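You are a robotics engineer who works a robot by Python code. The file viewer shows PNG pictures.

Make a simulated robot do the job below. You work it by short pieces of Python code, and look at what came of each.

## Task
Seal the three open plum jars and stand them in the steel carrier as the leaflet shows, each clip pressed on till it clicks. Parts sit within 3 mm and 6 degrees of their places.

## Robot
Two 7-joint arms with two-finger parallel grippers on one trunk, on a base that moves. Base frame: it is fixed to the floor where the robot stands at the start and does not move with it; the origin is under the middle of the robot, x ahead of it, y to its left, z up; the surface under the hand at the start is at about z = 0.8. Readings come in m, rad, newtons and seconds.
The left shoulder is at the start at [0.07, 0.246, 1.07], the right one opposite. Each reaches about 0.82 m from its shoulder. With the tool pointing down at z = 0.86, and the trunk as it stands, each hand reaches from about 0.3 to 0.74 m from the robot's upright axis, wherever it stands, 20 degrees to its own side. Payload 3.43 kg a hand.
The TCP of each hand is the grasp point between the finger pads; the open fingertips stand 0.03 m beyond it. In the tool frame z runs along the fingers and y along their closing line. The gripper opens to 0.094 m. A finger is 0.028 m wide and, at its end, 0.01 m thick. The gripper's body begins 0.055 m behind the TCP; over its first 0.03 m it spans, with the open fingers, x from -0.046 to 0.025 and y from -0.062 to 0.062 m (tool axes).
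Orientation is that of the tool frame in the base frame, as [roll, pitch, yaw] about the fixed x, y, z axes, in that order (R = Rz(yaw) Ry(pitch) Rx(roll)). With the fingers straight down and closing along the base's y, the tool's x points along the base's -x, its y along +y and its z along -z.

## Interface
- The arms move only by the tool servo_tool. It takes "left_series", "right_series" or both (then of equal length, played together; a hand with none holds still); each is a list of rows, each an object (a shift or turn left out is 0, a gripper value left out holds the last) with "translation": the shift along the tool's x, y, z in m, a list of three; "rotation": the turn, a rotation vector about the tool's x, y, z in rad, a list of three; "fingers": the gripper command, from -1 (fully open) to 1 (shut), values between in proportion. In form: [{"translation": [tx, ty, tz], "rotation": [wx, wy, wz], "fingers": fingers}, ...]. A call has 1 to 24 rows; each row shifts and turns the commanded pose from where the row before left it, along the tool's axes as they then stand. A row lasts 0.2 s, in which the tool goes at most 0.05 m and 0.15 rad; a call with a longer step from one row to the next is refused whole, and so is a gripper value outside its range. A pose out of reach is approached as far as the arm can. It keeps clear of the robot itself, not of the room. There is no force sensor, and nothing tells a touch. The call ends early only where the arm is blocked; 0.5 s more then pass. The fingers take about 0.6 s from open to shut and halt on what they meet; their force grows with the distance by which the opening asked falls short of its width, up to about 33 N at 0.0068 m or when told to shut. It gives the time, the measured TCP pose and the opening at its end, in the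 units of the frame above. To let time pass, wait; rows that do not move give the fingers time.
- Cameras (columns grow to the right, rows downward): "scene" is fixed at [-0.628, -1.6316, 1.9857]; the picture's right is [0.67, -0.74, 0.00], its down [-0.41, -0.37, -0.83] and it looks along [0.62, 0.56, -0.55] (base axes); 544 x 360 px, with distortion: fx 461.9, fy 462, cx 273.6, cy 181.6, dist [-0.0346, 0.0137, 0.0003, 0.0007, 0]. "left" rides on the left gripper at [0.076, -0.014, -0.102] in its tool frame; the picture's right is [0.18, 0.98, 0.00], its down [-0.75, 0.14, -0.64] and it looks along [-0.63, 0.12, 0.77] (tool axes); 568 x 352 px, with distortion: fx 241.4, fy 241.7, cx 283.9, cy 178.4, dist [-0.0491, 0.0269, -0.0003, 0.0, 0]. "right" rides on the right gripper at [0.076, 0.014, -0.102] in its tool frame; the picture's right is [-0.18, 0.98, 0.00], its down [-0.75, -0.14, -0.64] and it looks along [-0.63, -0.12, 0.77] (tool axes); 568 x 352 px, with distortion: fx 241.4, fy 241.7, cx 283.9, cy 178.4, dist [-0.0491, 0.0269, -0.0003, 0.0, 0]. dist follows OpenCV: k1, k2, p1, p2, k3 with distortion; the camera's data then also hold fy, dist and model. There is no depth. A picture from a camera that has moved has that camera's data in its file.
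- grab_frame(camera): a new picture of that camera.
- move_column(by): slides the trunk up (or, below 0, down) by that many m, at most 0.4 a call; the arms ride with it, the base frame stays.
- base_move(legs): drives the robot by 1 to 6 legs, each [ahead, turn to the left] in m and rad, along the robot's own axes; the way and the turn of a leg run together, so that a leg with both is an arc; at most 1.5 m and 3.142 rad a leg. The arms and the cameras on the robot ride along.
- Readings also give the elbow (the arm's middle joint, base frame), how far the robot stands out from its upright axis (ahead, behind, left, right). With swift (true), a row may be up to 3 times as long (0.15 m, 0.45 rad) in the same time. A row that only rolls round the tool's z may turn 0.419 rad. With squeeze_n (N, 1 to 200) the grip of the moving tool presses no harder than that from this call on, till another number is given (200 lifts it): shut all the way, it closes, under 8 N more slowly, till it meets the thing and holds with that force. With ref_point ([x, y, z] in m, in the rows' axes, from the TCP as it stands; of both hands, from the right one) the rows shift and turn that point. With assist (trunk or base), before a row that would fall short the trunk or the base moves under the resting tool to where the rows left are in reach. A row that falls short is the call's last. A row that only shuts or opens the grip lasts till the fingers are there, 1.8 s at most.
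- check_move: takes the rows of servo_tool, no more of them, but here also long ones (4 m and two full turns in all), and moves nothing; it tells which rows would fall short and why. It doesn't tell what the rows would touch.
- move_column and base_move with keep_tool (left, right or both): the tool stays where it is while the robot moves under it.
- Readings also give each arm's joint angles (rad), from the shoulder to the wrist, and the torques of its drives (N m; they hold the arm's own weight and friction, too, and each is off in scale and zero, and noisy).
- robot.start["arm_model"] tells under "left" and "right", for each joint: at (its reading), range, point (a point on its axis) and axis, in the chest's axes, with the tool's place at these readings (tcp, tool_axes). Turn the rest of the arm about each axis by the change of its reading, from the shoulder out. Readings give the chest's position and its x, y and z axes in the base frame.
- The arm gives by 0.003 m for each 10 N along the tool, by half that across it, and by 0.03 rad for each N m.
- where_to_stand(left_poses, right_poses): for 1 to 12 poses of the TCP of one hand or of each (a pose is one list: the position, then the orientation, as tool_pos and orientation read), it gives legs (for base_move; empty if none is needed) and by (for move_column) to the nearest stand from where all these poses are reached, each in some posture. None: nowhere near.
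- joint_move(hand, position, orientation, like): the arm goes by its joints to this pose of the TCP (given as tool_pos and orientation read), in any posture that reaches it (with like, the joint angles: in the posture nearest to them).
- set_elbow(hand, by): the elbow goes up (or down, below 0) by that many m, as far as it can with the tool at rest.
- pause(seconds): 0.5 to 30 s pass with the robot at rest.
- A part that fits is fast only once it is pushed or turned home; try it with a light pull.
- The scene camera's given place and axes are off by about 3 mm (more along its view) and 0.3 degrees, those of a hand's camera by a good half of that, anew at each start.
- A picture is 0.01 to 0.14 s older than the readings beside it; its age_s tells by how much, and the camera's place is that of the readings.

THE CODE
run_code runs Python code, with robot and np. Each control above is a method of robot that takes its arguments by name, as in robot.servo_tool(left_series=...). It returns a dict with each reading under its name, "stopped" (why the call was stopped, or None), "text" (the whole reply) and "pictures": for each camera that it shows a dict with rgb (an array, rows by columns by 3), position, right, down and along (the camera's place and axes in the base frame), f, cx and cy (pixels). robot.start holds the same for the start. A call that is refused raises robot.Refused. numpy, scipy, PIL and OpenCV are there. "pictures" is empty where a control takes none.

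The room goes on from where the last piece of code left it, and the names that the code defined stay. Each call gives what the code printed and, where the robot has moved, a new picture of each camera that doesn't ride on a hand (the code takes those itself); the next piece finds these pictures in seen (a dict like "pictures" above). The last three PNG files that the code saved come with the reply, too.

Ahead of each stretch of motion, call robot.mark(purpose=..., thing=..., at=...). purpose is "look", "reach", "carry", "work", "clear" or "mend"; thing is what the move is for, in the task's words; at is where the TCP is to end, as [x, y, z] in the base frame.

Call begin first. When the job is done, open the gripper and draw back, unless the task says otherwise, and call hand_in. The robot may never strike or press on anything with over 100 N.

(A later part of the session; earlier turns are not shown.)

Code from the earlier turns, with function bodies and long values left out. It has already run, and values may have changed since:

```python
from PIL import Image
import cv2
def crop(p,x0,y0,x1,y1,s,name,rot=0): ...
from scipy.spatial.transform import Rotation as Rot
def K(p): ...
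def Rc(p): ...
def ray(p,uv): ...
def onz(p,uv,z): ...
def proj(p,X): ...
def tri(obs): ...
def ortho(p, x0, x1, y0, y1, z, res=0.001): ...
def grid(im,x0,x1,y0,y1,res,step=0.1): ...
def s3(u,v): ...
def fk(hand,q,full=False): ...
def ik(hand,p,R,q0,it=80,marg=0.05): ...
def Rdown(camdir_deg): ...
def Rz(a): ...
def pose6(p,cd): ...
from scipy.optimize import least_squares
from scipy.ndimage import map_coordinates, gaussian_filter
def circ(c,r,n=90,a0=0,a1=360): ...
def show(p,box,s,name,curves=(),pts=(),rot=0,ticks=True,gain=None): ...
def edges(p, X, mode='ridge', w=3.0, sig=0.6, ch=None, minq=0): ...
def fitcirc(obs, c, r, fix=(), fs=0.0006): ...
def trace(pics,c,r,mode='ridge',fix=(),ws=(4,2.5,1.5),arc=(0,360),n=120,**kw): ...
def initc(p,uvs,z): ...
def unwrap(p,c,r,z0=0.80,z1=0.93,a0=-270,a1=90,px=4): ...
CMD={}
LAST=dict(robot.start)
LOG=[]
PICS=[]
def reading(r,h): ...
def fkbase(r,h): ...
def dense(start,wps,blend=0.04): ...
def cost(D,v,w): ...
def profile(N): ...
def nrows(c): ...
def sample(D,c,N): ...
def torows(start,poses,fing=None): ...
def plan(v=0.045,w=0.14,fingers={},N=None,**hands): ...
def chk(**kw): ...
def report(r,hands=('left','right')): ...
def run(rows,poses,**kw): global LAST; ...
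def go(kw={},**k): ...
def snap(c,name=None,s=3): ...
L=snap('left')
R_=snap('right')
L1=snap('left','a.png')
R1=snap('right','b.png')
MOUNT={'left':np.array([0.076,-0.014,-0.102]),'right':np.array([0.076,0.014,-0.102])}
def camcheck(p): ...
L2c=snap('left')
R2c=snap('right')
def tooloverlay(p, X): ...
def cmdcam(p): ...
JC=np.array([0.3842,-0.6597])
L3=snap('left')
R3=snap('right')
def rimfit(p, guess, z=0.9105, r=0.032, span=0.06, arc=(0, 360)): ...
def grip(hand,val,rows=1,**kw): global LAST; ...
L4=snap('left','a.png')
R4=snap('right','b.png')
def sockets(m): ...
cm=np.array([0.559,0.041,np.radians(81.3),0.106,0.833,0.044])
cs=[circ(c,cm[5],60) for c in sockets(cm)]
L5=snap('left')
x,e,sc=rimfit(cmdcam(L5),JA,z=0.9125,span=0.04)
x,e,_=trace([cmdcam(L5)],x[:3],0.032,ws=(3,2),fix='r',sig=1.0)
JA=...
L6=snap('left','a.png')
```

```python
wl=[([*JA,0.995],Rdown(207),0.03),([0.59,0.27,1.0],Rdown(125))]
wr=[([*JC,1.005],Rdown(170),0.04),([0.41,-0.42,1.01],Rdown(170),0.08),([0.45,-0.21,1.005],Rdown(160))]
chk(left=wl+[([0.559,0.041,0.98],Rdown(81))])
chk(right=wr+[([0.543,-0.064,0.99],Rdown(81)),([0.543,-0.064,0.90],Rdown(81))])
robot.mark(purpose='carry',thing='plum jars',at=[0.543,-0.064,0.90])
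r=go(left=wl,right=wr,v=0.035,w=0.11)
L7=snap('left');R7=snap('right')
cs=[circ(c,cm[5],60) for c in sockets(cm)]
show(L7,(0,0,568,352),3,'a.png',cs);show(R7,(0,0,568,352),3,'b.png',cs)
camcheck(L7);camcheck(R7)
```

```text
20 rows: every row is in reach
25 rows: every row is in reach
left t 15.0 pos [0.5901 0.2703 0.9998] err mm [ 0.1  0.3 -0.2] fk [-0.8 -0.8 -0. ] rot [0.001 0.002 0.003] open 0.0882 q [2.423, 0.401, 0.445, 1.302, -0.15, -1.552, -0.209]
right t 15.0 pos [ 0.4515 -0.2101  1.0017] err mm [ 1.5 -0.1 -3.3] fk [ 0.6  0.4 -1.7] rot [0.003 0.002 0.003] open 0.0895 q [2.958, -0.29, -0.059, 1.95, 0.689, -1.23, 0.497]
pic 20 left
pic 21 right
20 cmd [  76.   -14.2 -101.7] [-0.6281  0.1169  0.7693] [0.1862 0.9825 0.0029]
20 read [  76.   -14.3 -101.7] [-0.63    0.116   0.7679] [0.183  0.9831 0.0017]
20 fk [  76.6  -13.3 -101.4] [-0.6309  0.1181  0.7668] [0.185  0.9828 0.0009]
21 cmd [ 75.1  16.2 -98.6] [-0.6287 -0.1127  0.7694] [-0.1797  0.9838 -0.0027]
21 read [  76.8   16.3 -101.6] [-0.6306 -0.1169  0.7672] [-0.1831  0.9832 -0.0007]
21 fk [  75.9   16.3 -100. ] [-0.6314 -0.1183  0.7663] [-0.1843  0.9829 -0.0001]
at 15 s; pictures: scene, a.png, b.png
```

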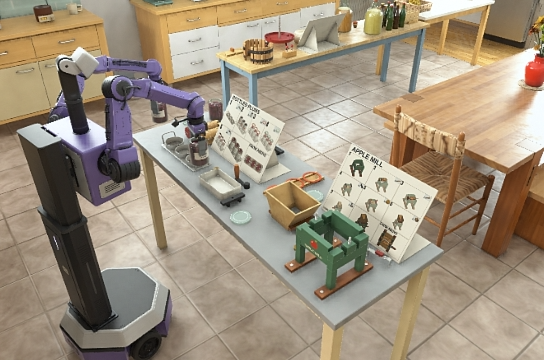

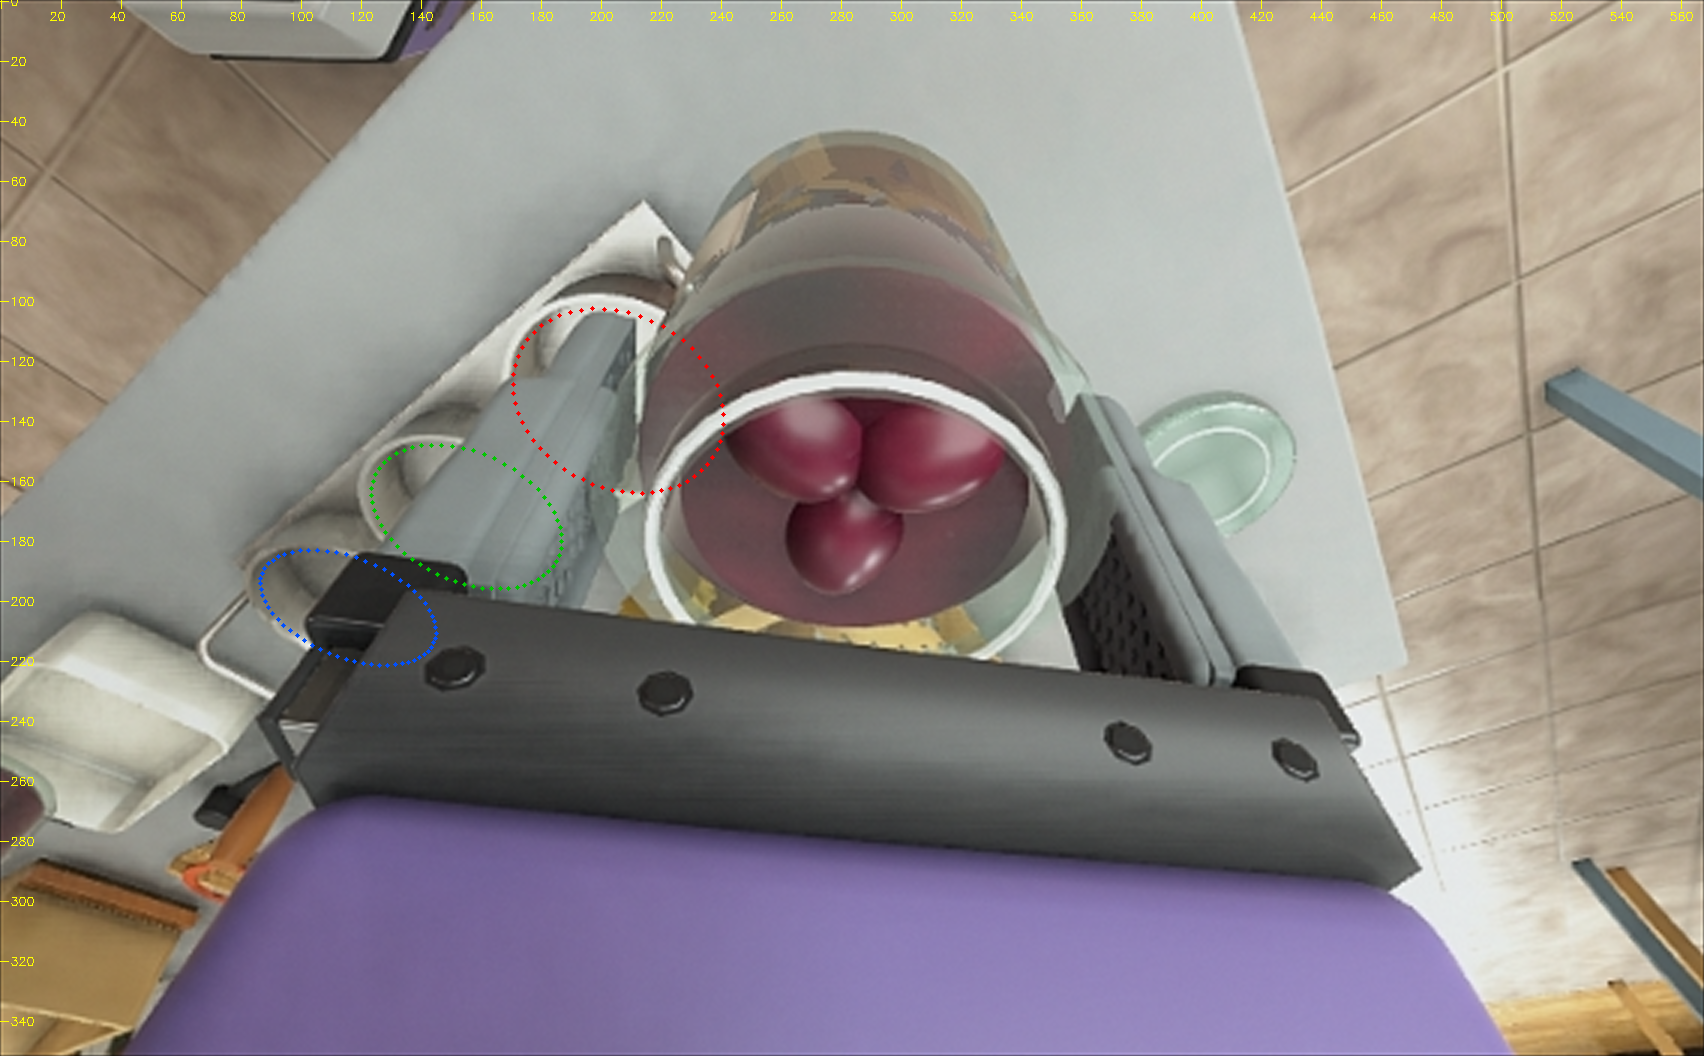

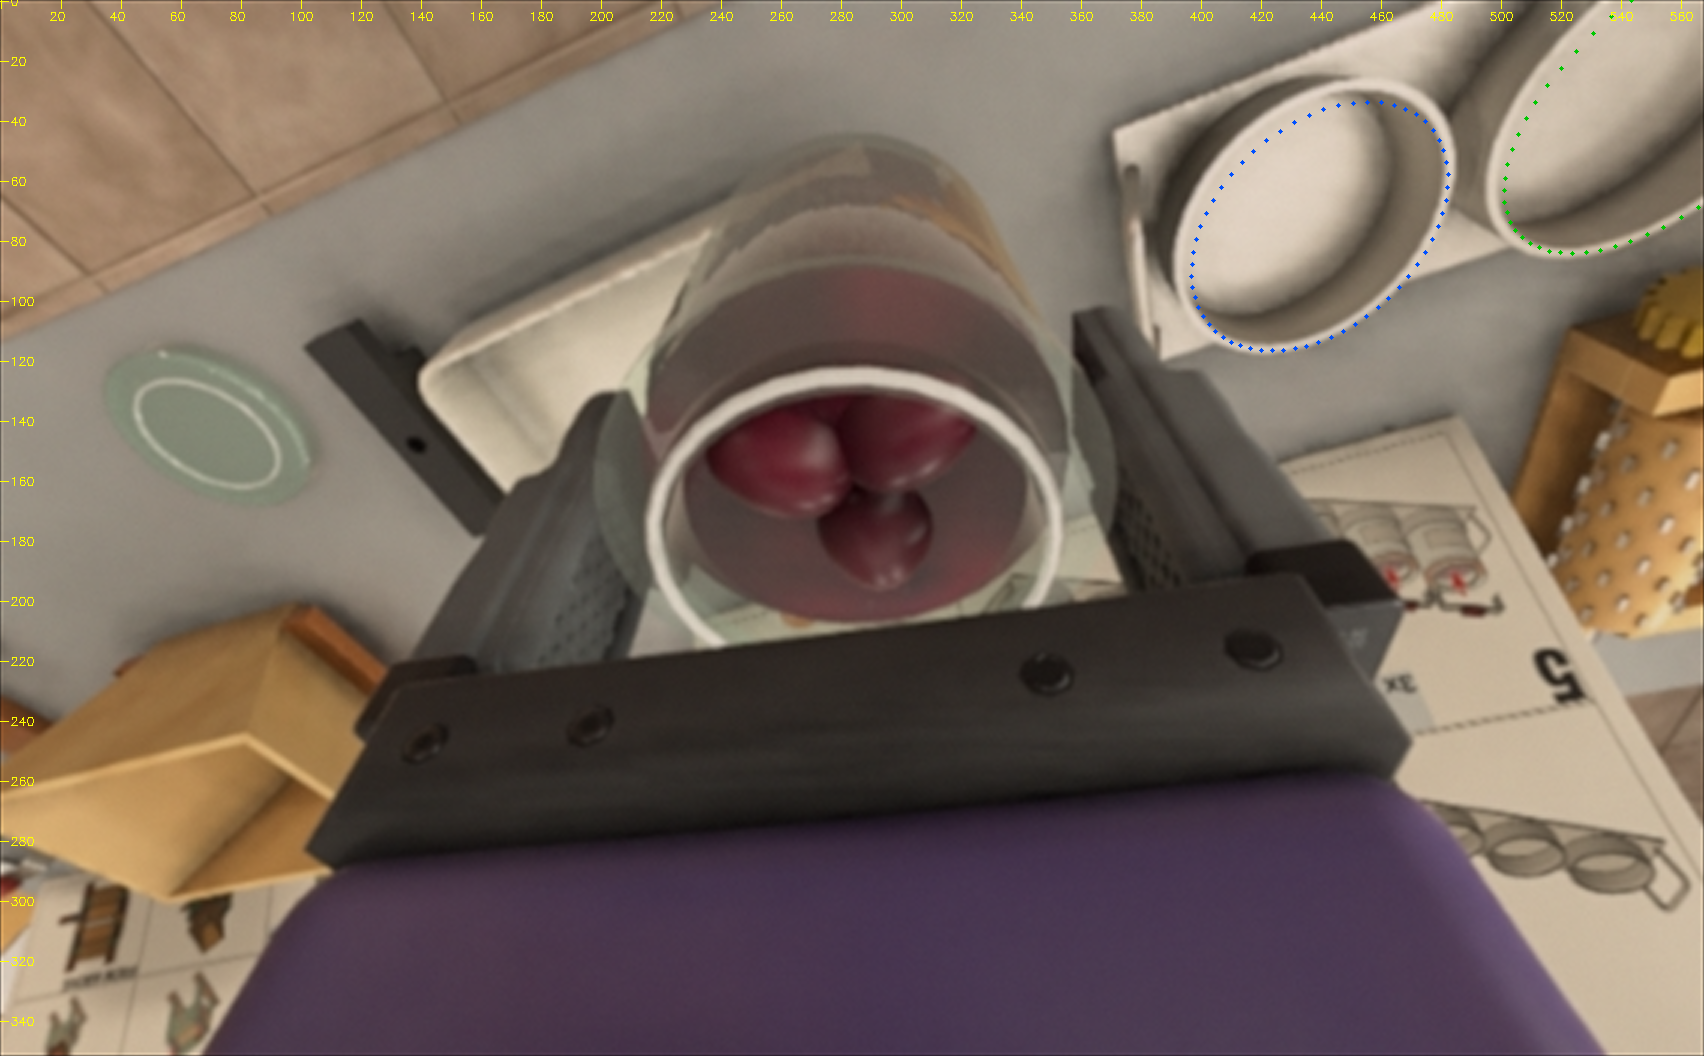

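```python
def RM(h):
    sg=1 if h=='left' else -1
    a=np.array([-0.6315,0.1185*sg,0.7663]);a/=np.linalg.norm(a);r=np.array([0.1844*sg,0.9828,0]);r-=a*(r@a);r/=np.linalg.norm(r)
    return np.array([r,np.cross(a,r),a]).T
def toolpose(p):
    # fused estimate of the tool pose of a picture
    h=p['cam'];Rg=Rc(p)@RM(h).T
    Rs=Rot.from_matrix([Rg,p['read'][1],p['fk'][1]]).mean(weights=[2,1,1]).as_matrix()
    tg=p['position']-Rg@(MOUNT[h]+GOFF[h])
    return 0.4*tg+0.3*p['read'][0]+0.3*p['fk'][0],Rs
GOFF={}
for h in ['left','right']:
    d=[(Rc(p)@RM(h).T).T@(p['position']-0.5*(p['read'][0]+p['fk'][0]))-MOUNT[h] for p in PICS if p['cam']==h]
    print(h,np.mean(d,0)*1e3,np.std(d,0)*1e3);GOFF[h]=np.mean(d,0)
CAL={'left':np.zeros(6),'right':np.zeros(6)}
def cam(p,d=None,cal=None,tp=None):
    h=p['cam'];t,R=tp if tp is not None else p.setdefault('tp',toolpose(p))
    c=CAL[h] if cal is None else cal
    if d is None:d=p.get('d') if tp is None else None
    if d is not None: t=t+d[:3];R=Rot.from_rotvec(d[3:]).as_matrix()@R
    M=R@Rot.from_rotvec(c[3:]).as_matrix()@RM(h)
    q=dict(p);q.update(position=t+R@(MOUNT[h]+c[:3]),right=M[:,0],down=M[:,1],along=M[:,2],tool=(t,R));return q
def nrm(p,uv): return cv2.undistortPoints(np.array(uv,float).reshape(-1,1,2),K(p),np.array(p['dist'])).reshape(-1,2)
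def BA(objs,obs,fixcal=False,verbose=True,priors=None):
    # objs: name->param vector; obs: (kind,pic,fn(objs),uv,sigma_px)
    pics={o[1]['id']:o[1] for o in obs};ids=sorted(pics);names=list(objs)
    x0=np.concatenate([CAL['left'],CAL['right']]+[np.zeros(6)]*len(ids)+[objs[n] for n in names])
    N=[np.c_[nrm(o[1],o[3]),np.ones(len(np.reshape(o[3],(-1,2))))] for o in obs]
    for p in pics.values():p.setdefault('tp',toolpose(p))
    def unpack(x):
        cal={'left':x[:6],'right':x[6:12]};k=12;d={}
        for i in ids:d[i]=x[k:k+6];k+=6
        O={}
        for n in names:O[n]=x[k:k+len(objs[n])];k+=len(objs[n])
        return cal,d,O
    def res(x,split=False):
        cal,d,O=unpack(x);C={}
        for i in ids:
            h=pics[i]['cam'];t,R=pics[i]['tp'];t=t+d[i][:3];R=Rot.from_rotvec(d[i][3:]).as_matrix()@R
            C[i]=(t+R@(MOUNT[h]+cal[h][:3]),R@Rot.from_rotvec(cal[h][3:]).as_matrix()@RM(h))
        out=[]
        for o,n in zip(obs,N):
            kind,p,fn,uv,sg=o;h=p['cam']
            pos,M=C[p['id']] if not kind.startswith('t') else (MOUNT[h]+cal[h][:3],Rot.from_rotvec(cal[h][3:]).as_matrix()@RM(h))
            g=fn(O)
            if kind.endswith('pt'):
                Xc=(np.reshape(g,(-1,3))-pos)@M;e=((Xc[:,:2]/Xc[:,2:]-n[:,:2])*241.5).ravel()
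            else:
                dd=n@M.T;X=pos+dd*((g[2]-pos[2])/dd[:,2])[:,None];v=X[:,:2]-g[:2]
                e=(np.linalg.norm(v,axis=1)-g[3])*241.5/np.linalg.norm(X-pos,axis=1)
            out.append(e if split else np.sign(e)*np.sqrt(np.log1p((e/0.7)**2))*0.7/(sg*(np.sqrt(max(1,len(e)/6)))) if kind.endswith('c') else e/sg)
        if split:return out
        for h in cal: out.append((cal[h]-CAL[h])/1e-6 if fixcal else cal[h]/np.array([.0015]*3+[.003]*3))
        for i in ids: out.append(d[i]/np.array([.0006]*3+[.0009]*3))
        if priors: out.append(np.array(priors(O)))
        return np.concatenate(out)
    o=least_squares(res,x0,x_scale=0.001,max_nfev=40)
    cal,d,O=unpack(o.x);cov=np.linalg.pinv(o.jac.T@o.jac,rcond=1e-18);_,_,SD=unpack(np.sqrt(np.diag(cov)))
    if verbose:
        print('cost',o.cost,'cal',{h:np.round(v*1e3,1) for h,v in cal.items()})
        for n in names:print(n,O[n],'+-',np.round(SD[n]*1e3,1))
        print('res',[(o_[1]['id'],o_[0],round(float(np.median(np.abs(e))),2)) for o_,e in zip(obs,res(o.x,True))])
    return cal,d,O
def fingerobs():
    T=lambda w:np.array([[0.0137,-w,0.03],[-0.0137,-w,0.03],[0.0137,w,0.03],[-0.0137,w,0.03]])
    return [('tpt',L2c,lambda O:T(0.047),[(206.4,104.7),(207.5,145.0),(363,131.7),(348.3,165.5)],0.6),
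            ('tpt',R2c,lambda O:T(0.047),[(205.6,129.6),(220.6,165),(360.6,102.6),(360.3,143)],0.6)]
def far(p,c,half=80):
    a=np.degrees(np.arctan2(c[1]-p['position'][1],c[0]-p['position'][0]));return a-half,a+half
def near(p,c,half=70):
    a=np.degrees(np.arctan2(c[1]-p['position'][1],c[0]-p['position'][0]))+180;return a-half,a+half
def sockobs(p,k,m,kind,arc=None,w=3):
    q=cam(p);c=sockets(m)[k]
    if kind=='in': uv,Q=edges(q,circ(c,m[5],40,*(arc or far(q,c))),'up',w,minq=8);f=lambda O:np.r_[sockets(O['car'])[k],O['car'][5]]
    else: uv,Q=edges(q,circ(c,m[6],40,*(arc or near(q,c))),'down',w,minq=8);f=lambda O:np.r_[sockets(O['car'])[k],O['car'][6]]
    return ('c',p,f,uv,0.35)
def rimobs(p,name,O,arc=(0,360),rk='jar',sig=1.0,w=3):
    q=cam(p);g=lambda O:np.r_[O[name][:2],O[rk]];x=g(O)
    return ('c',p,g,edges(q,circ(x[:3],x[3],60,*arc),'ridge',w,sig=sig)[0],0.3)
OB={'car':np.r_[cm,0.047],'jar':np.array([0.912,0.032]),'lidw':np.array([0.816,0.0298]),
    'A0':np.array([0.6625,0.2995]),'A':JA.copy(),'C':JC.copy(),'l1':np.array([0.383,-0.529]),'l3':np.array([0.8025,0.304])}
print(initc(cam(R_),[(171.3,33),(187,18),(210.5,44),(195,60.5)],0.816))
OB['l1']=initc(cam(R_),[(171.3,33),(187,18),(210.5,44),(195,60.5)],0.816)[0][:2]
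PT={'nl':[(L,(401,18.3)),(L7,(214.2,66.5))],'fl':[(L,(362,89.7)),(L1,(279.6,72))],'nr':[(R_,(454.5,52.5)),(R7,(370.5,43.8))],
    'fr':[(R_,(432,111.5)),(R7,(386.5,119.7)),(L,(139.6,6))]}
obs=fingerobs()
for n,o in PT.items():
    OB[n]=tri([(cam(p),uv) for p,uv in o])[0]
    for p,uv in o: obs.append(('pt',p,(lambda O,n=n:O[n]),[uv],0.6))
m=OB['car']
obs+=[sockobs(L,0,m,'in'),sockobs(L,1,m,'in',(-100,100)),sockobs(L,2,m,'in'),sockobs(L1,0,m,'in',(-70,110),4),sockobs(R_,2,m,'in',w=4),sockobs(R_,1,m,'in',(-40,40),4),sockobs(R_,2,m,'out',(170,240),4),
 sockobs(R7,2,m,'in',w=4),sockobs(R7,2,m,'out',(180,290),4),sockobs(R7,1,m,'in',(-40,30),4),sockobs(R7,1,m,'out',(220,300),4),sockobs(L7,0,m,'out',(100,170)),sockobs(L7,1,m,'out',(130,175))]
obs+=[rimobs(L,'A0',OB,(150,330)),rimobs(L1,'A0',OB,(200,380)),rimobs(L4,'A',OB),rimobs(L5,'A',OB),rimobs(PICS[18],'A',OB,(110,310),sig=1.5),
 rimobs(R_,'C',OB),rimobs(R1,'C',OB),rimobs(R2c,'C',OB),rimobs(R3,'C',OB,(60,280),sig=1.5)]
obs+=[rimobs(p,'l1',OB,rk='lidw',sig=0.6) for p in (R_,R1,R2c,R3,R7)]+[rimobs(p,'l3',OB,rk='lidw',sig=0.6) for p in (L1,L2c)]+[rimobs(L7,'l3',OB,(-10,140),rk='lidw',sig=0.6)]
obs=[o for o in obs if len(o[3])]
cal,d,O=BA(OB,obs);print({i:np.round(v*1e3,1) for i,v in d.items()})
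print(sockets(O['car']))
```

```text
left [-0.4816 -0.6055 -0.4965] [1.2948 0.4384 0.6007]
right [-0.2008  0.7632  1.51  ] [0.2831 0.7131 0.709 ]
(array([ 0.3829, -0.5306,  0.816 ]), np.float64(0.02968062815579593))
cost 128.90174457725934 cal {'left': array([-0. , -0.7,  1.1, -3.9, -0.6, -0.1]), 'right': array([ 0.1,  0. , -0.8,  0.7, -2.8, -0.5])}
car [0.5587 0.0411 1.4126 0.108  0.8309 0.0453 0.0484] +- [0.5 0.4 1.8 0.2 0.8 0.2 0.3]
jar [0.9101 0.0325] +- [0.7 0.1]
lidw [0.8138 0.0295] +- [0.7 0.1]
A0 [0.6621 0.3013] +- [0.6 0.6]
A [0.585  0.3262] +- [0.5 0.5]
C [ 0.3852 -0.6616] +- [0.5 0.5]
l1 [ 0.3849 -0.5313] +- [0.5 0.4]
l3 [0.802  0.3051] +- [0.8 0.6]
nl [0.5341 0.211  0.802 ] +- [0.6 0.7 1.5]
fl [0.6346 0.1959 0.8032] +- [1.5 1.3 4.7]
nr [ 0.481  -0.1145  0.8064] +- [1.1 1.1 2.8]
fr [ 0.5837 -0.1264  0.8048] +- [0.8 0.6 1.3]
res [(9, 'tpt', 0.3), (11, 'tpt', 0.11), (0, 'pt', 0.05), (20, 'pt', 0.05), (0, 'pt', 0.16), (3, 'pt', 0.17), (1, 'pt', 0.18), (21, 'pt', 0.15), (1, 'pt', 0.98), (21, 'pt', 1.36), (0, 'pt', 0.4), (0, 'c', 0.07), (0, 'c', 0.13), (0, 'c', 0.05), (3, 'c', 0.15), (1, 'c', 0.08), (1, 'c', 0.11), (1, 'c', 0.09), (21, 'c', 0.07), (21, 'c', 0.05), (21, 'c', 0.05), (21, 'c', 0.15), (20, 'c', 0.13), (20, 'c', 0.06), (0, 'c', 0.13), (3, 'c', 0.12), (15, 'c', 0.16), (17, 'c', 0.18), (18, 'c', 0.17), (1, 'c', 0.07), (4, 'c', 0.29), (11, 'c', 0.09), (13, 'c', 0.19), (1, 'c', 0.09), (4, 'c', 0.62), (11, 'c', 0.86), (13, 'c', 1.63), (21, 'c', 0.29), (3, 'c', 0.3), (9, 'c', 0.23), (20, 'c', 0.12)]
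{0: array([-0.2, -0.1, -0. ,  0.1, -0.1,  0.2]), 1: array([ 0.1,  0.4,  0.1,  0.5, -0.1, -0.2]), 3: array([-0.3, -0.2,  0.1,  0. ,  0.3,  0.7]), 4: array([-0.2,  0.8,  1. ,  0.9,  0.1, -0.1]), 9: array([ 0.3, -0.4,  0.2, -0.1, -0.2, -0.1]), 11: array([-0.1, -0.2, -0.7, -0.2, -0. , -0.1]), 13: array([ 0.2, -0.3, -1. , -0.8,  0.1,  0.1]), 15: array([ 0.6,  0.1,  0.1, -0. , -0.1, -0. ]), 17: array([-0.3, -0.3, -0.3, -0.1,  0.1, -0. ]), 18: array([-0.3,  0.2, -0.7, -0.1, -0.1,  0. ]), 20: array([ 0.1,  0.2, -0. ,  0.2, -0.4, -0.6]), 21: array([-0. , -0.2,  1.2, -0.4, -0.1,  0.5])}
[array([0.5757, 0.1478, 0.8309]), array([0.5587, 0.0411, 0.8309]), array([ 0.5417, -0.0656,  0.8309])]
at 15 s; pictures: none, as the robot has not moved
```

```python
def adopt(cal,d,O):
    for h in cal:CAL[h]=cal[h].copy()
    for i in d:PICS[i]['d']=d[i].copy()
    OB.update({k:v.copy() for k,v in O.items()})
adopt(cal,d,O);OBS=list(obs)
SK=sockets(OB['car'])
def held(p,z=-0.015,r=0.0325):
    # rim of the held jar in the tool frame (flipped so that z is up)
    q=cam(p,tp=(np.zeros(3),Rdown(0)))
    return trace([q],[0,0,-z],r,ws=(6,3,2),fix='r',arc=(-100,100),sig=1.5)[:2]
print(held(R4),held(R7),held(L6),held(L7))
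robot.mark(purpose='carry',thing='right plum jar',at=[*SK[2][:2],0.901])
r=go(right=[([SK[2][0]-0.003,SK[2][1]-0.005,1.003],Rdown(84),0.025),([*SK[2][:2],0.948],Rdown(79))],v=0.03,w=0.11)
R8=snap('right');S8=snap('scene');L8=snap('left')
q=cam(R8);print(q['tool'][0],Rot.from_matrix(q['tool'][1]@CMD['right'][1].T).as_rotvec(),held(R8))
show(q,(150,0,420,140),6,'a.png',[circ(SK[2],0.0453),circ(SK[2],0.0484),circ(SK[1],0.0484),circ(q['tool'][0]+q['tool'][1]@[0,0,0.097],0.041)])
show(S8,(150,100,240,180),14,'b.png')
show(cam(L8),(0,100,260,352),5,'c.png')
```

```text
(array([-0.0013,  0.0001,  0.0146,  0.0325]), np.float64(8.885745817547447e-05)) (array([-0.0014,  0.0001,  0.0144,  0.0325]), np.float64(8.928378047697375e-05)) (array([-0.001 , -0.0005,  0.0144,  0.0325]), np.float64(5.653785050473148e-05)) (array([-0.0007, -0.0005,  0.0141,  0.0325]), np.float64(9.412433096296635e-05))
right t 19.6 pos [ 0.5424 -0.0652  0.9476] err mm [ 0.7  0.4 -0.4] fk [0.2 1.1 0.1] rot [ 0.004 -0.003  0.002] open 0.0895 q [2.52, -0.213, 0.302, 1.447, 0.328, -1.216, 2.464]
pic 22 right
pic 23 scene
pic 24 left
[ 0.5421 -0.0646  0.9474] [ 0.0053 -0.0027  0.0034] (array([-0.0012,  0.0002,  0.0146,  0.0325]), np.float64(0.0001268024141969741))
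at 20 s; pictures: scene, a.png, b.png, c.png
```

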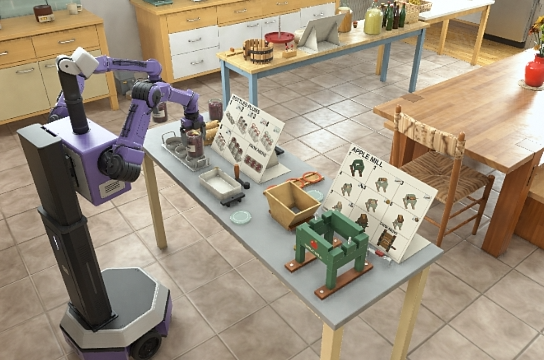

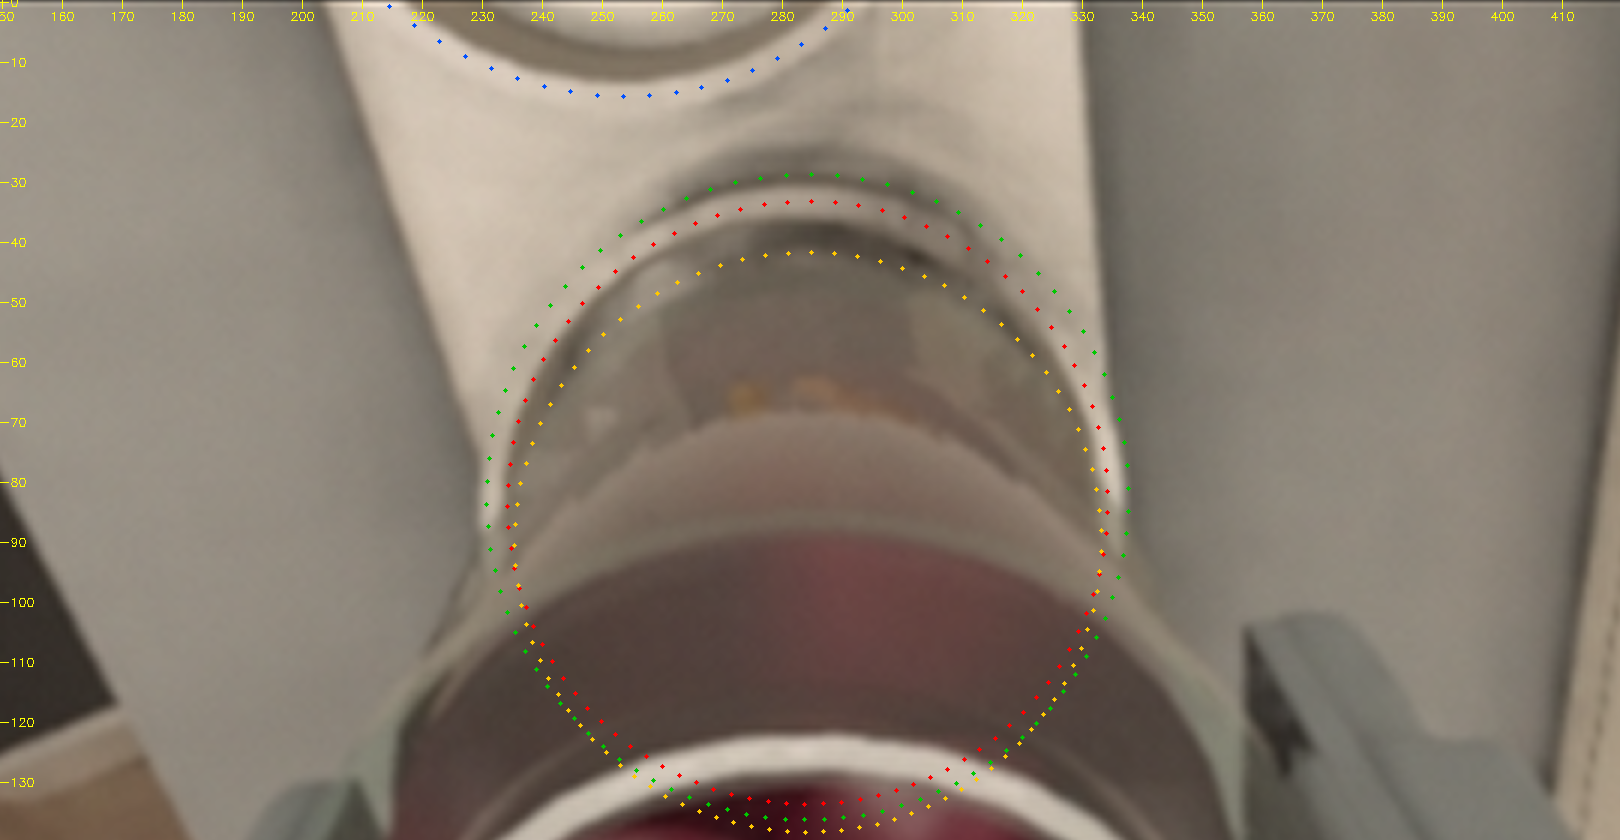

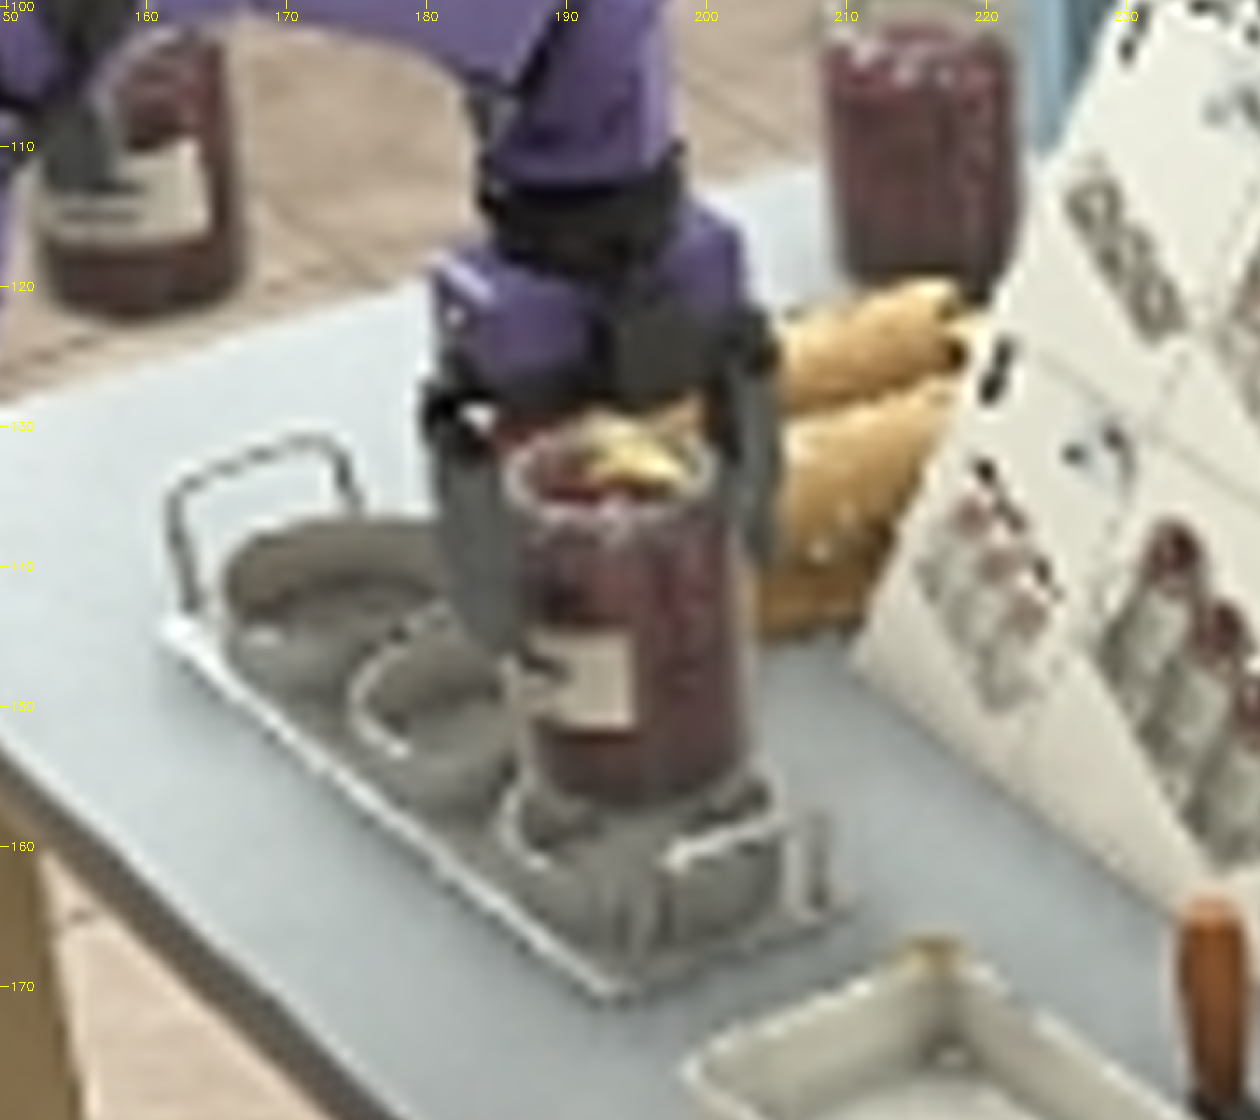

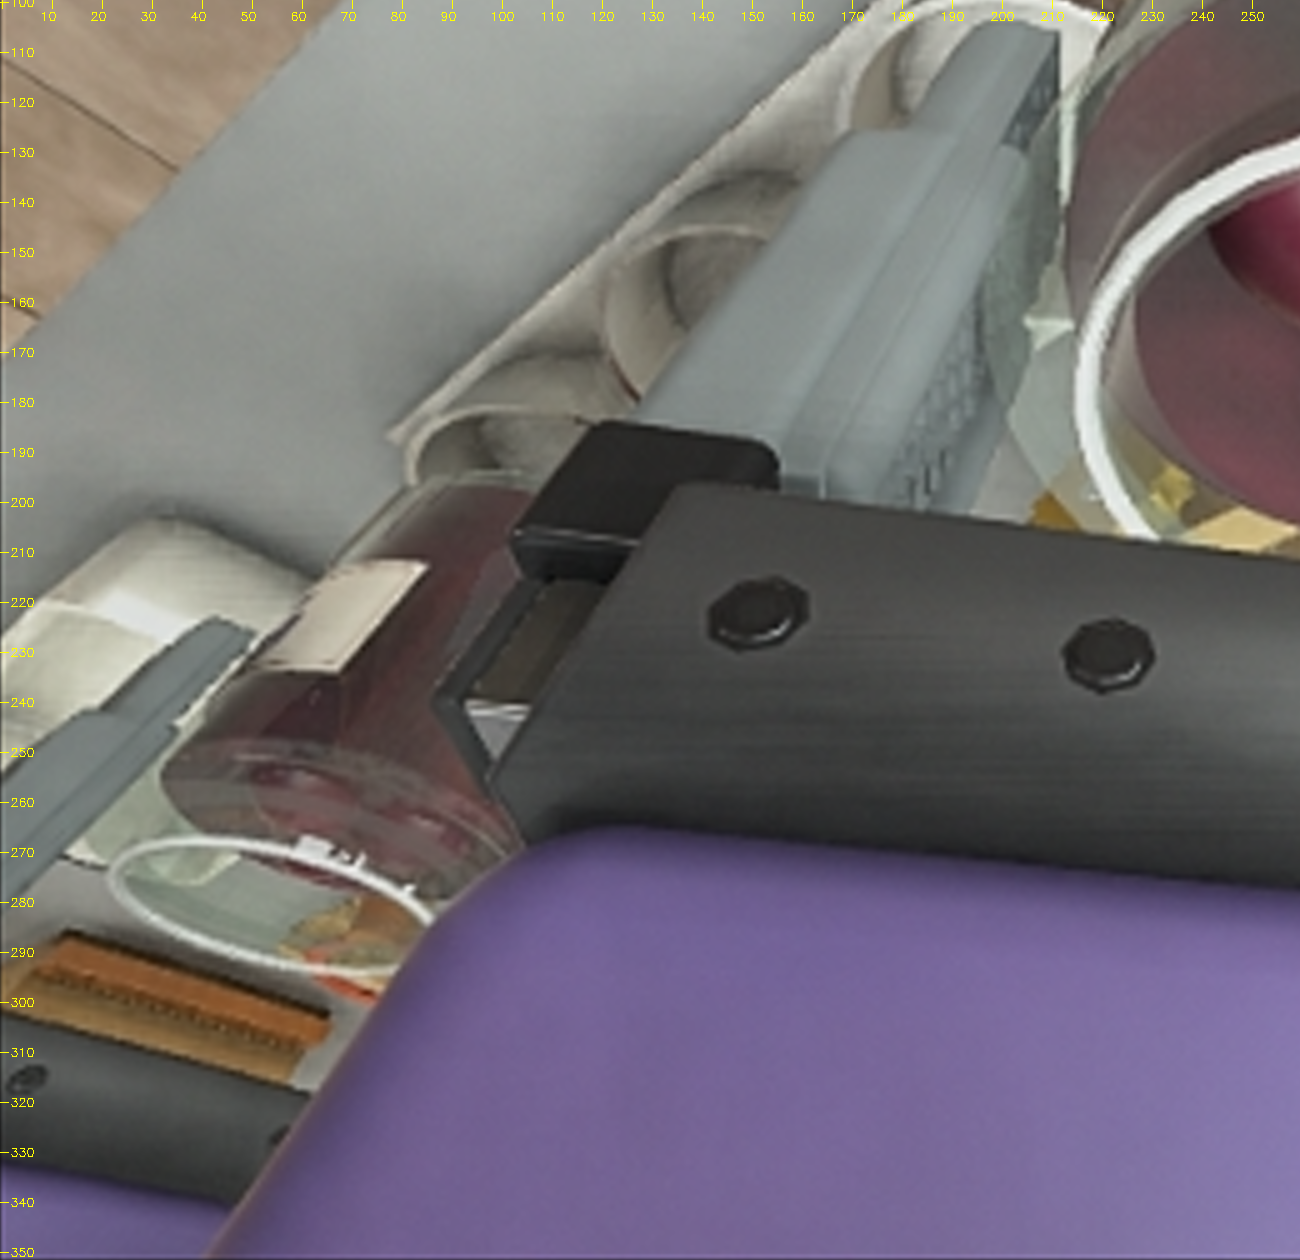

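```python
t,Rr=cam(R8)['tool'];jc=t+Rr@[-0.0012,0,0.04]
Image.fromarray(unwrap(cam(L8),jc,0.0412,0.85,0.97,0,360)).save('a.png')
print(proj(S8,t+Rr@[-0.0012,0,-0.0146]))
cs=onz(S8,(193.2,133.3),0.962);print(cs)
Image.fromarray(unwrap(S8,cs,0.0412,0.85,0.97,0,360)).save('b.png')
Image.fromarray(unwrap(cam(L7),cam(L7)['tool'][0],0.0412,0.90,1.02,0,360)).save('c.png')
oo=[sockobs(R8,2,OB['car'],'out',(20,140),3),sockobs(R8,1,OB['car'],'in',(225,295),3),sockobs(L8,2,OB['car'],'out',(100,170),2)]
cal,d,O=BA({k:OB[k] for k in OB},OBS+oo)
print(sockets(O['car']),d[R8['id']])
```

```text
[193.9965 136.3607]
[ 0.559  -0.0391  0.962 ]
cost 131.44197858351853 cal {'left': array([ 0. , -0.7,  0.9, -3.4, -0.2,  0.1]), 'right': array([ 0.2,  0.1, -0.9,  0.8, -2.2, -0.4])}
car [0.5583 0.0408 1.4125 0.108  0.8309 0.0455 0.0483] +- [0.4 0.3 1.7 0.2 0.7 0.2 0.2]
jar [0.9103 0.0325] +- [0.7 0.1]
lidw [0.8139 0.0295] +- [0.6 0.1]
A0 [0.6619 0.301 ] +- [0.6 0.6]
A [0.5849 0.3261] +- [0.5 0.5]
C [ 0.3849 -0.6615] +- [0.5 0.5]
l1 [ 0.3846 -0.5313] +- [0.5 0.4]
l3 [0.8018 0.3048] +- [0.7 0.6]
nl [0.5338 0.2108 0.8022] +- [0.6 0.7 1.5]
fl [0.6343 0.1957 0.8034] +- [1.4 1.3 4.7]
nr [ 0.4807 -0.1146  0.8065] +- [1.1 1.1 2.8]
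fr [ 0.5833 -0.1266  0.8051] +- [0.8 0.6 1.3]
res [(9, 'tpt', 0.27), (11, 'tpt', 0.21), (0, 'pt', 0.04), (20, 'pt', 0.04), (0, 'pt', 0.17), (3, 'pt', 0.18), (1, 'pt', 0.19), (21, 'pt', 0.16), (1, 'pt', 0.97), (21, 'pt', 1.4), (0, 'pt', 0.44), (0, 'c', 0.08), (0, 'c', 0.14), (0, 'c', 0.05), (3, 'c', 0.15), (1, 'c', 0.08), (1, 'c', 0.14), (1, 'c', 0.12), (21, 'c', 0.07), (21, 'c', 0.05), (21, 'c', 0.04), (21, 'c', 0.14), (20, 'c', 0.1), (20, 'c', 0.07), (0, 'c', 0.13), (3, 'c', 0.12), (15, 'c', 0.16), (17, 'c', 0.18), (18, 'c', 0.17), (1, 'c', 0.07), (4, 'c', 0.28), (11, 'c', 0.09), (13, 'c', 0.2), (1, 'c', 0.08), (4, 'c', 0.61), (11, 'c', 0.86), (13, 'c', 1.62), (21, 'c', 0.29), (3, 'c', 0.31), (9, 'c', 0.22), (20, 'c', 0.12), (22, 'c', 0.07), (22, 'c', 0.07), (24, 'c', 0.09)]
[array([0.5753, 0.1474, 0.8309]), array([0.5583, 0.0408, 0.8309]), array([ 0.5412, -0.0659,  0.8309])] [ 0.0004  0.0007 -0.0001  0.0002 -0.0001 -0.0001]
at 20 s; pictures: a.png, b.png, c.png
```

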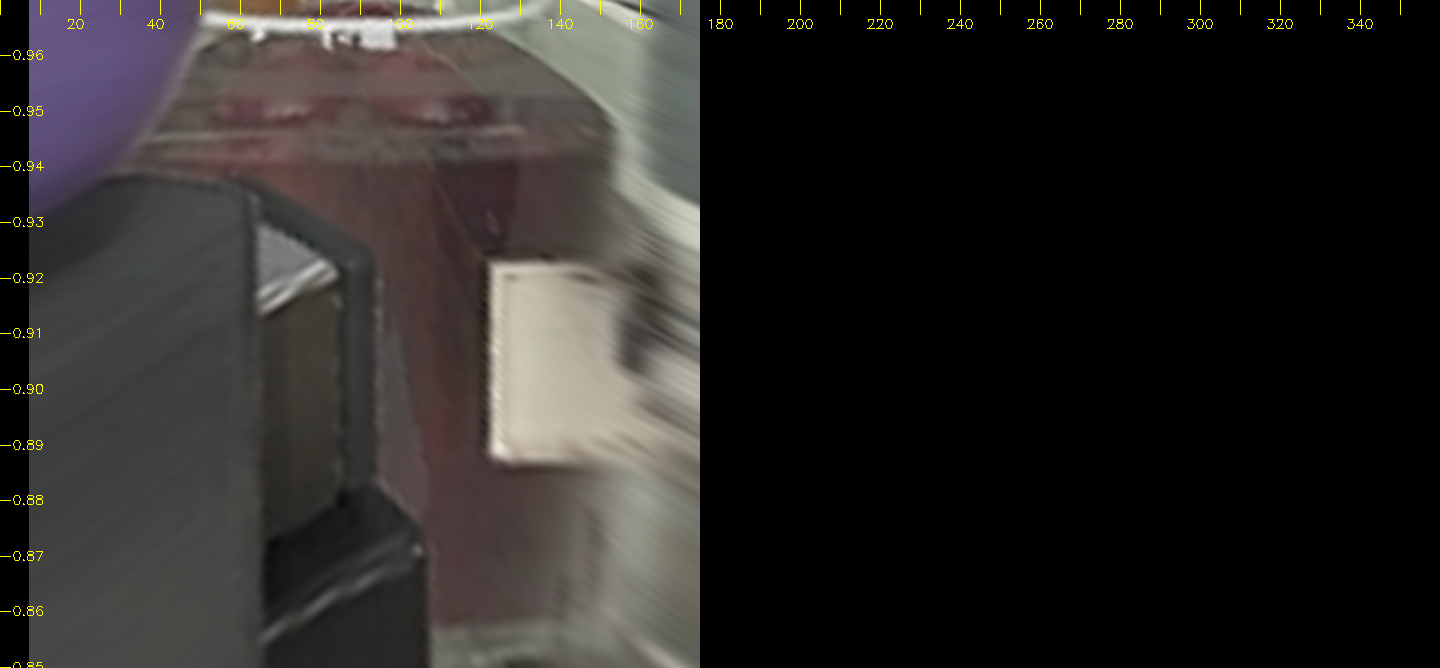

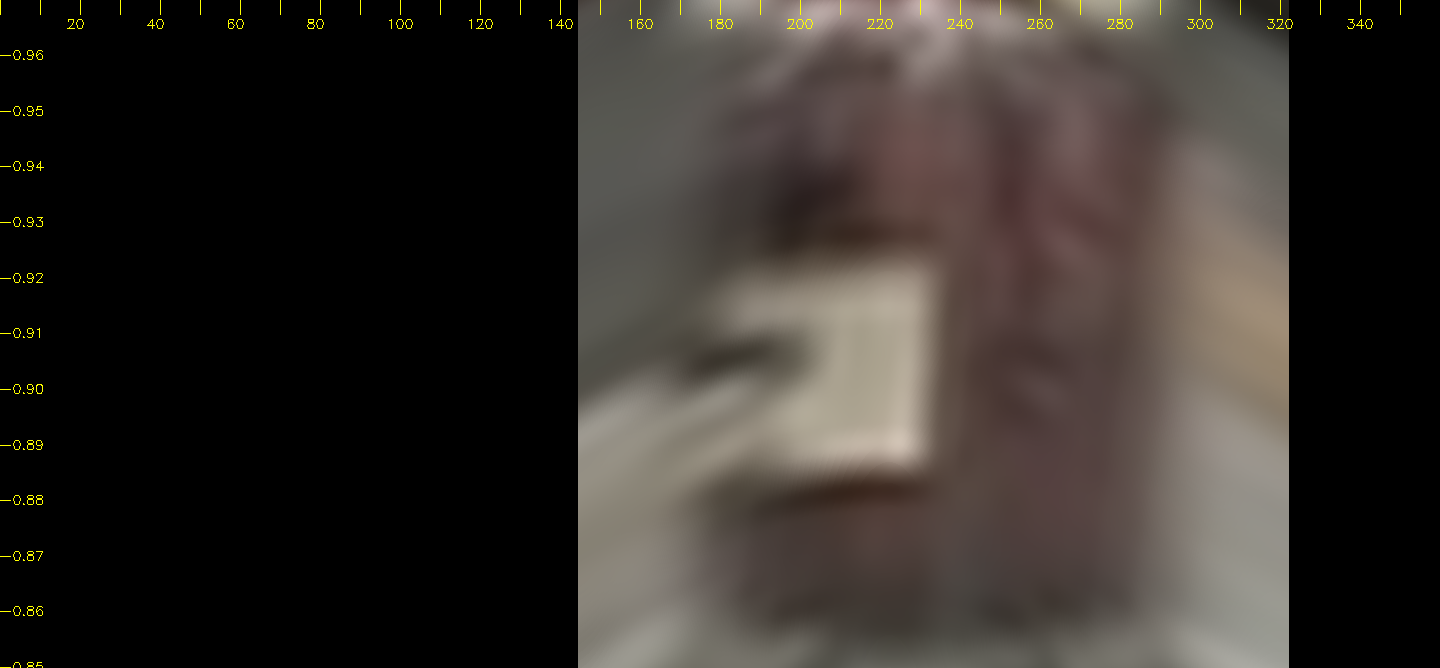

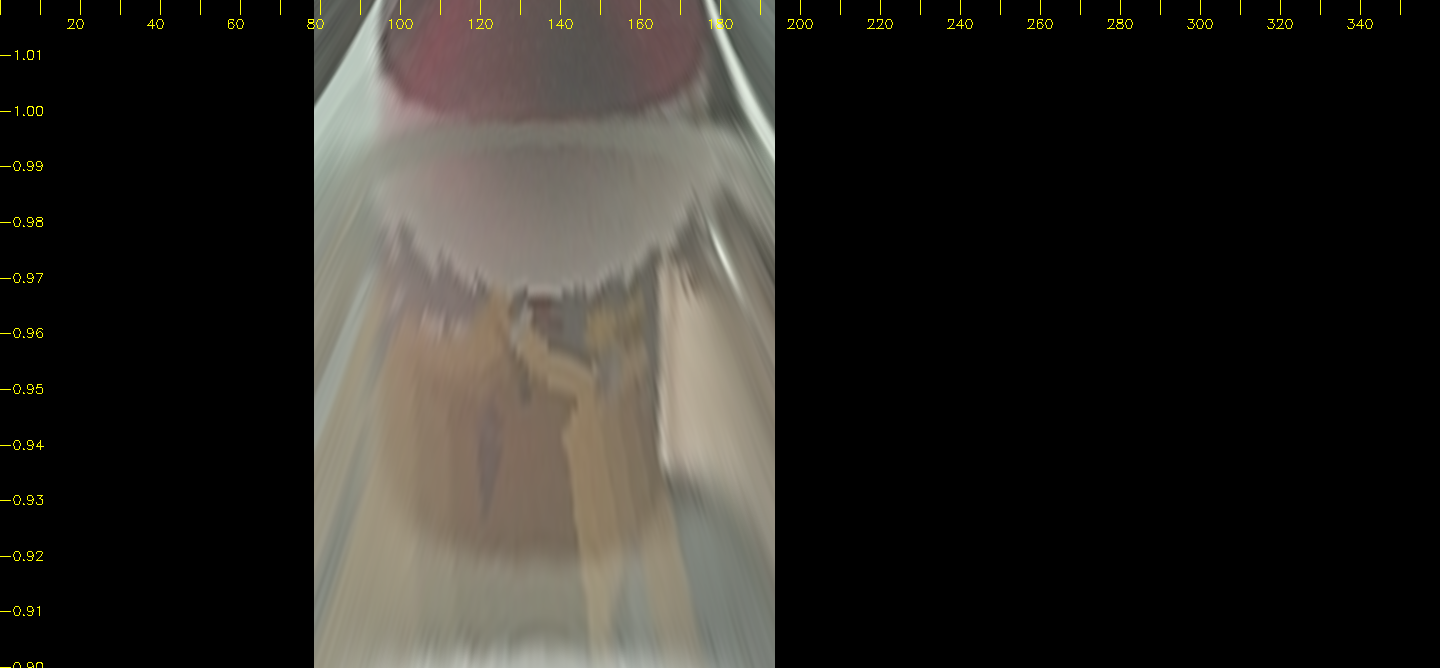

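```python
adopt(cal,d,O);OBS+=oo;SK=sockets(OB['car'])
tc=CMD['right'][0][:2]+[-0.0008,-0.0011]
robot.mark(purpose='carry',thing='right plum jar',at=[*tc,0.90])
r=go(right=[([*tc,0.934],Rdown(72.5),0.005),([*tc,0.8998],Rdown(72.5))],v=0.014,w=0.06)
R9=snap('right');print(held(R9));print(r['right_joint torques'],LOG[-2][1]['right_joint torques'])
q=cam(R9)
show(q,(150,0,420,220),5,'a.png',[circ(SK[2],0.0455),circ(SK[2],0.0483),circ(SK[1],0.0483)])
```

```text
right t 21.3 pos [ 0.5407 -0.0659  0.9013] err mm [-0.2  0.8  1.5] fk [-0.6  1.1  2.8] rot [ 0.001  0.    -0.001] open 0.0895 q [2.452, -0.262, 0.258, 1.471, 0.337, -1.103, 2.517]
pic 25 right
(array([-0.0011,  0.0002,  0.0149,  0.0325]), np.float64(9.483515115774055e-05))
[11.29, 4.99, 0.58, -5.01, 0.06, -0.28, -0.1] [13.08, 5.76, 0.65, -7.05, 0.08, -0.09, -0.04]
at 21 s; pictures: scene, a.png
```

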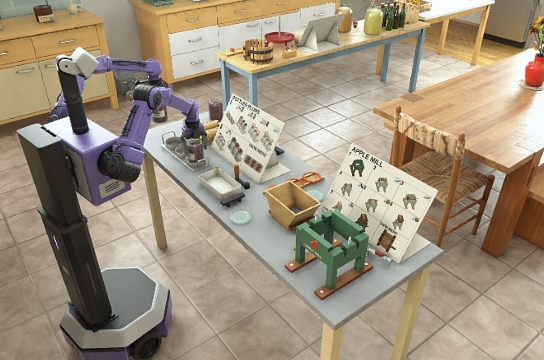

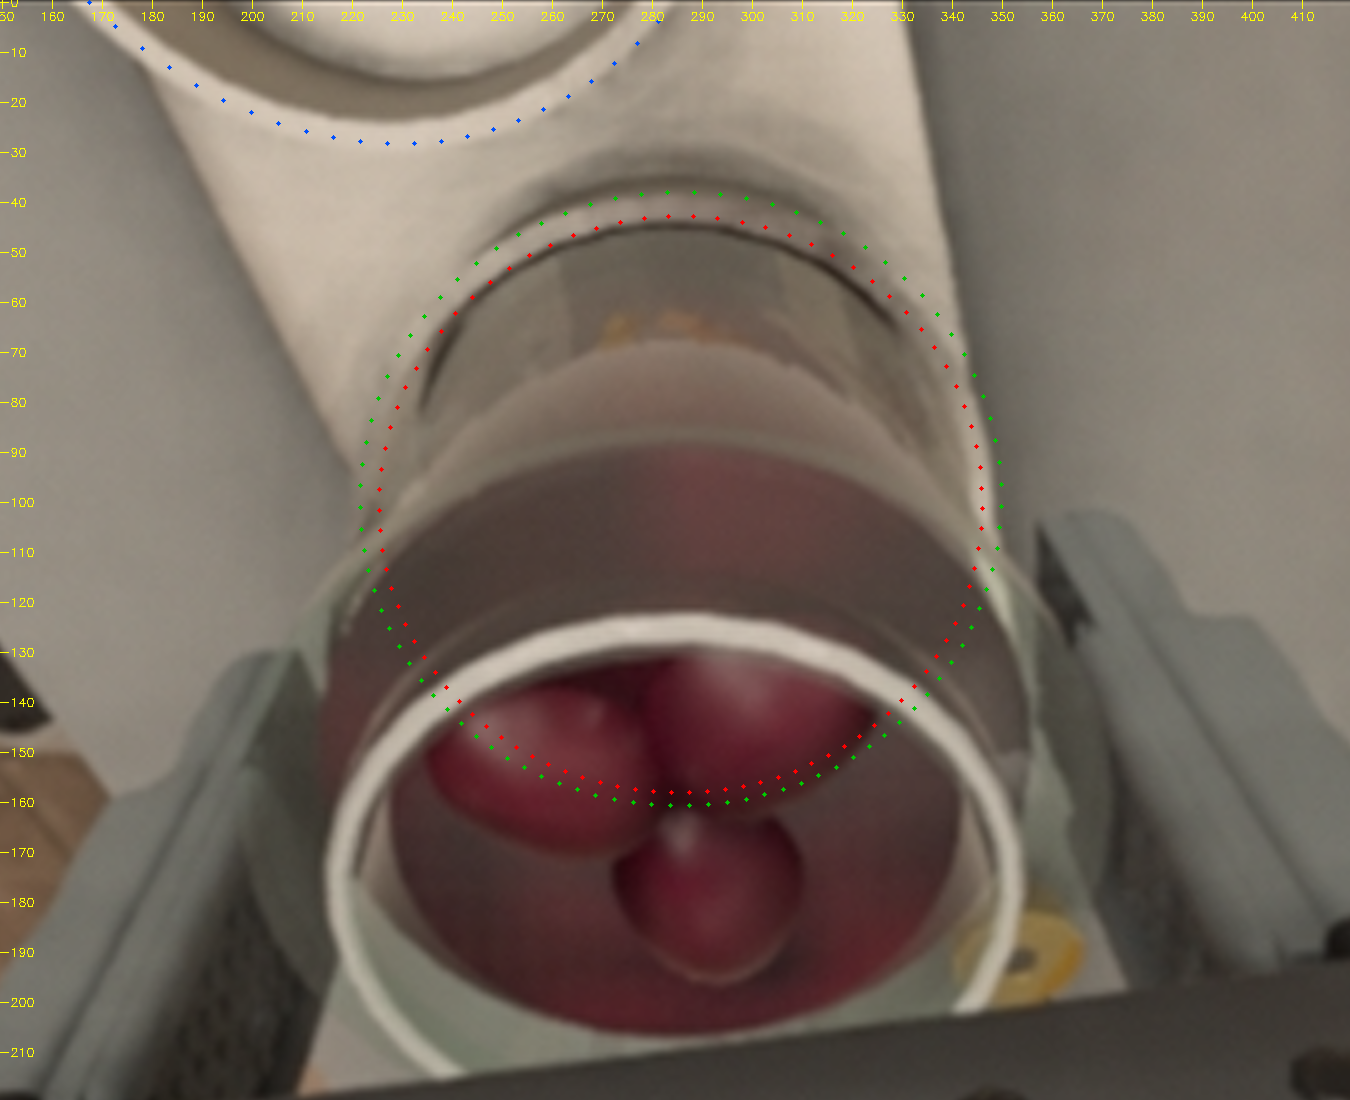

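```python
robot.mark(purpose='clear',thing='right plum jar',at=[0.45,-0.33,1.08])
r=grip('right',-1)
r=go(right=[([*tc,0.975],Rdown(72.5),0.02),([0.52,-0.14,1.04],Rdown(100),0.06),([0.45,-0.33,1.08],Rdown(170))],v=0.04)
R10=snap('right','b.png')
ta=SK[1][:2]+0.0008*np.array([np.cos(np.radians(76)),np.sin(np.radians(76))])
robot.mark(purpose='carry',thing='left plum jar',at=[*ta,0.901])
r=go(left=[([ta[0]+0.002,ta[1]+0.012,0.998],Rdown(78),0.025),([*ta,0.945],Rdown(76))],v=0.03,w=0.11)
L9=snap('left');q=cam(L9);print(q['tool'][0],Rot.from_matrix(q['tool'][1]@CMD['left'][1].T).as_rotvec(),held(L9))
show(q,(150,0,420,220),5,'a.png',[circ(SK[1],0.0455),circ(SK[1],0.0483),circ(SK[0],0.0455),circ(q['tool'][0]+q['tool'][1]@[-0.0008,0.0005,0.097],0.0412)])
```

```text
right t 22.2 pos [ 0.5406 -0.065   0.899 ] err mm [-0.3  1.7 -0.8] fk [-0.5  1.8  0.2] rot [ 0.001  0.002 -0.001] open 0.0941 q [2.447, -0.265, 0.257, 1.47, 0.337, -1.098, 2.517]
right t 26.7 pos [ 0.4502 -0.3289  1.0793] err mm [ 0.2  1.1 -0.7] fk [-0.4  1.2  0.5] rot [ 0.002  0.001 -0.005] open 0.0941 q [2.96, 0.813, 0.384, 1.798, -0.243, -1.831, 1.183]
pic 26 right
left t 30.2 pos [0.5582 0.0423 0.9451] err mm [-0.3  0.7  0.1] fk [-0.4  0.8 -0. ] rot [-0.003  0.001  0.003] open 0.0882 q [2.22, 0.096, 0.787, 1.302, -0.281, -1.449, -0.625]
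pic 27 left
[0.5587 0.0425 0.9448] [-0.0009  0.0029  0.0028] (array([-0.0006, -0.0004,  0.0144,  0.0325]), np.float64(0.0001073467499981863))
at 30 s; pictures: scene, b.png, a.png
```

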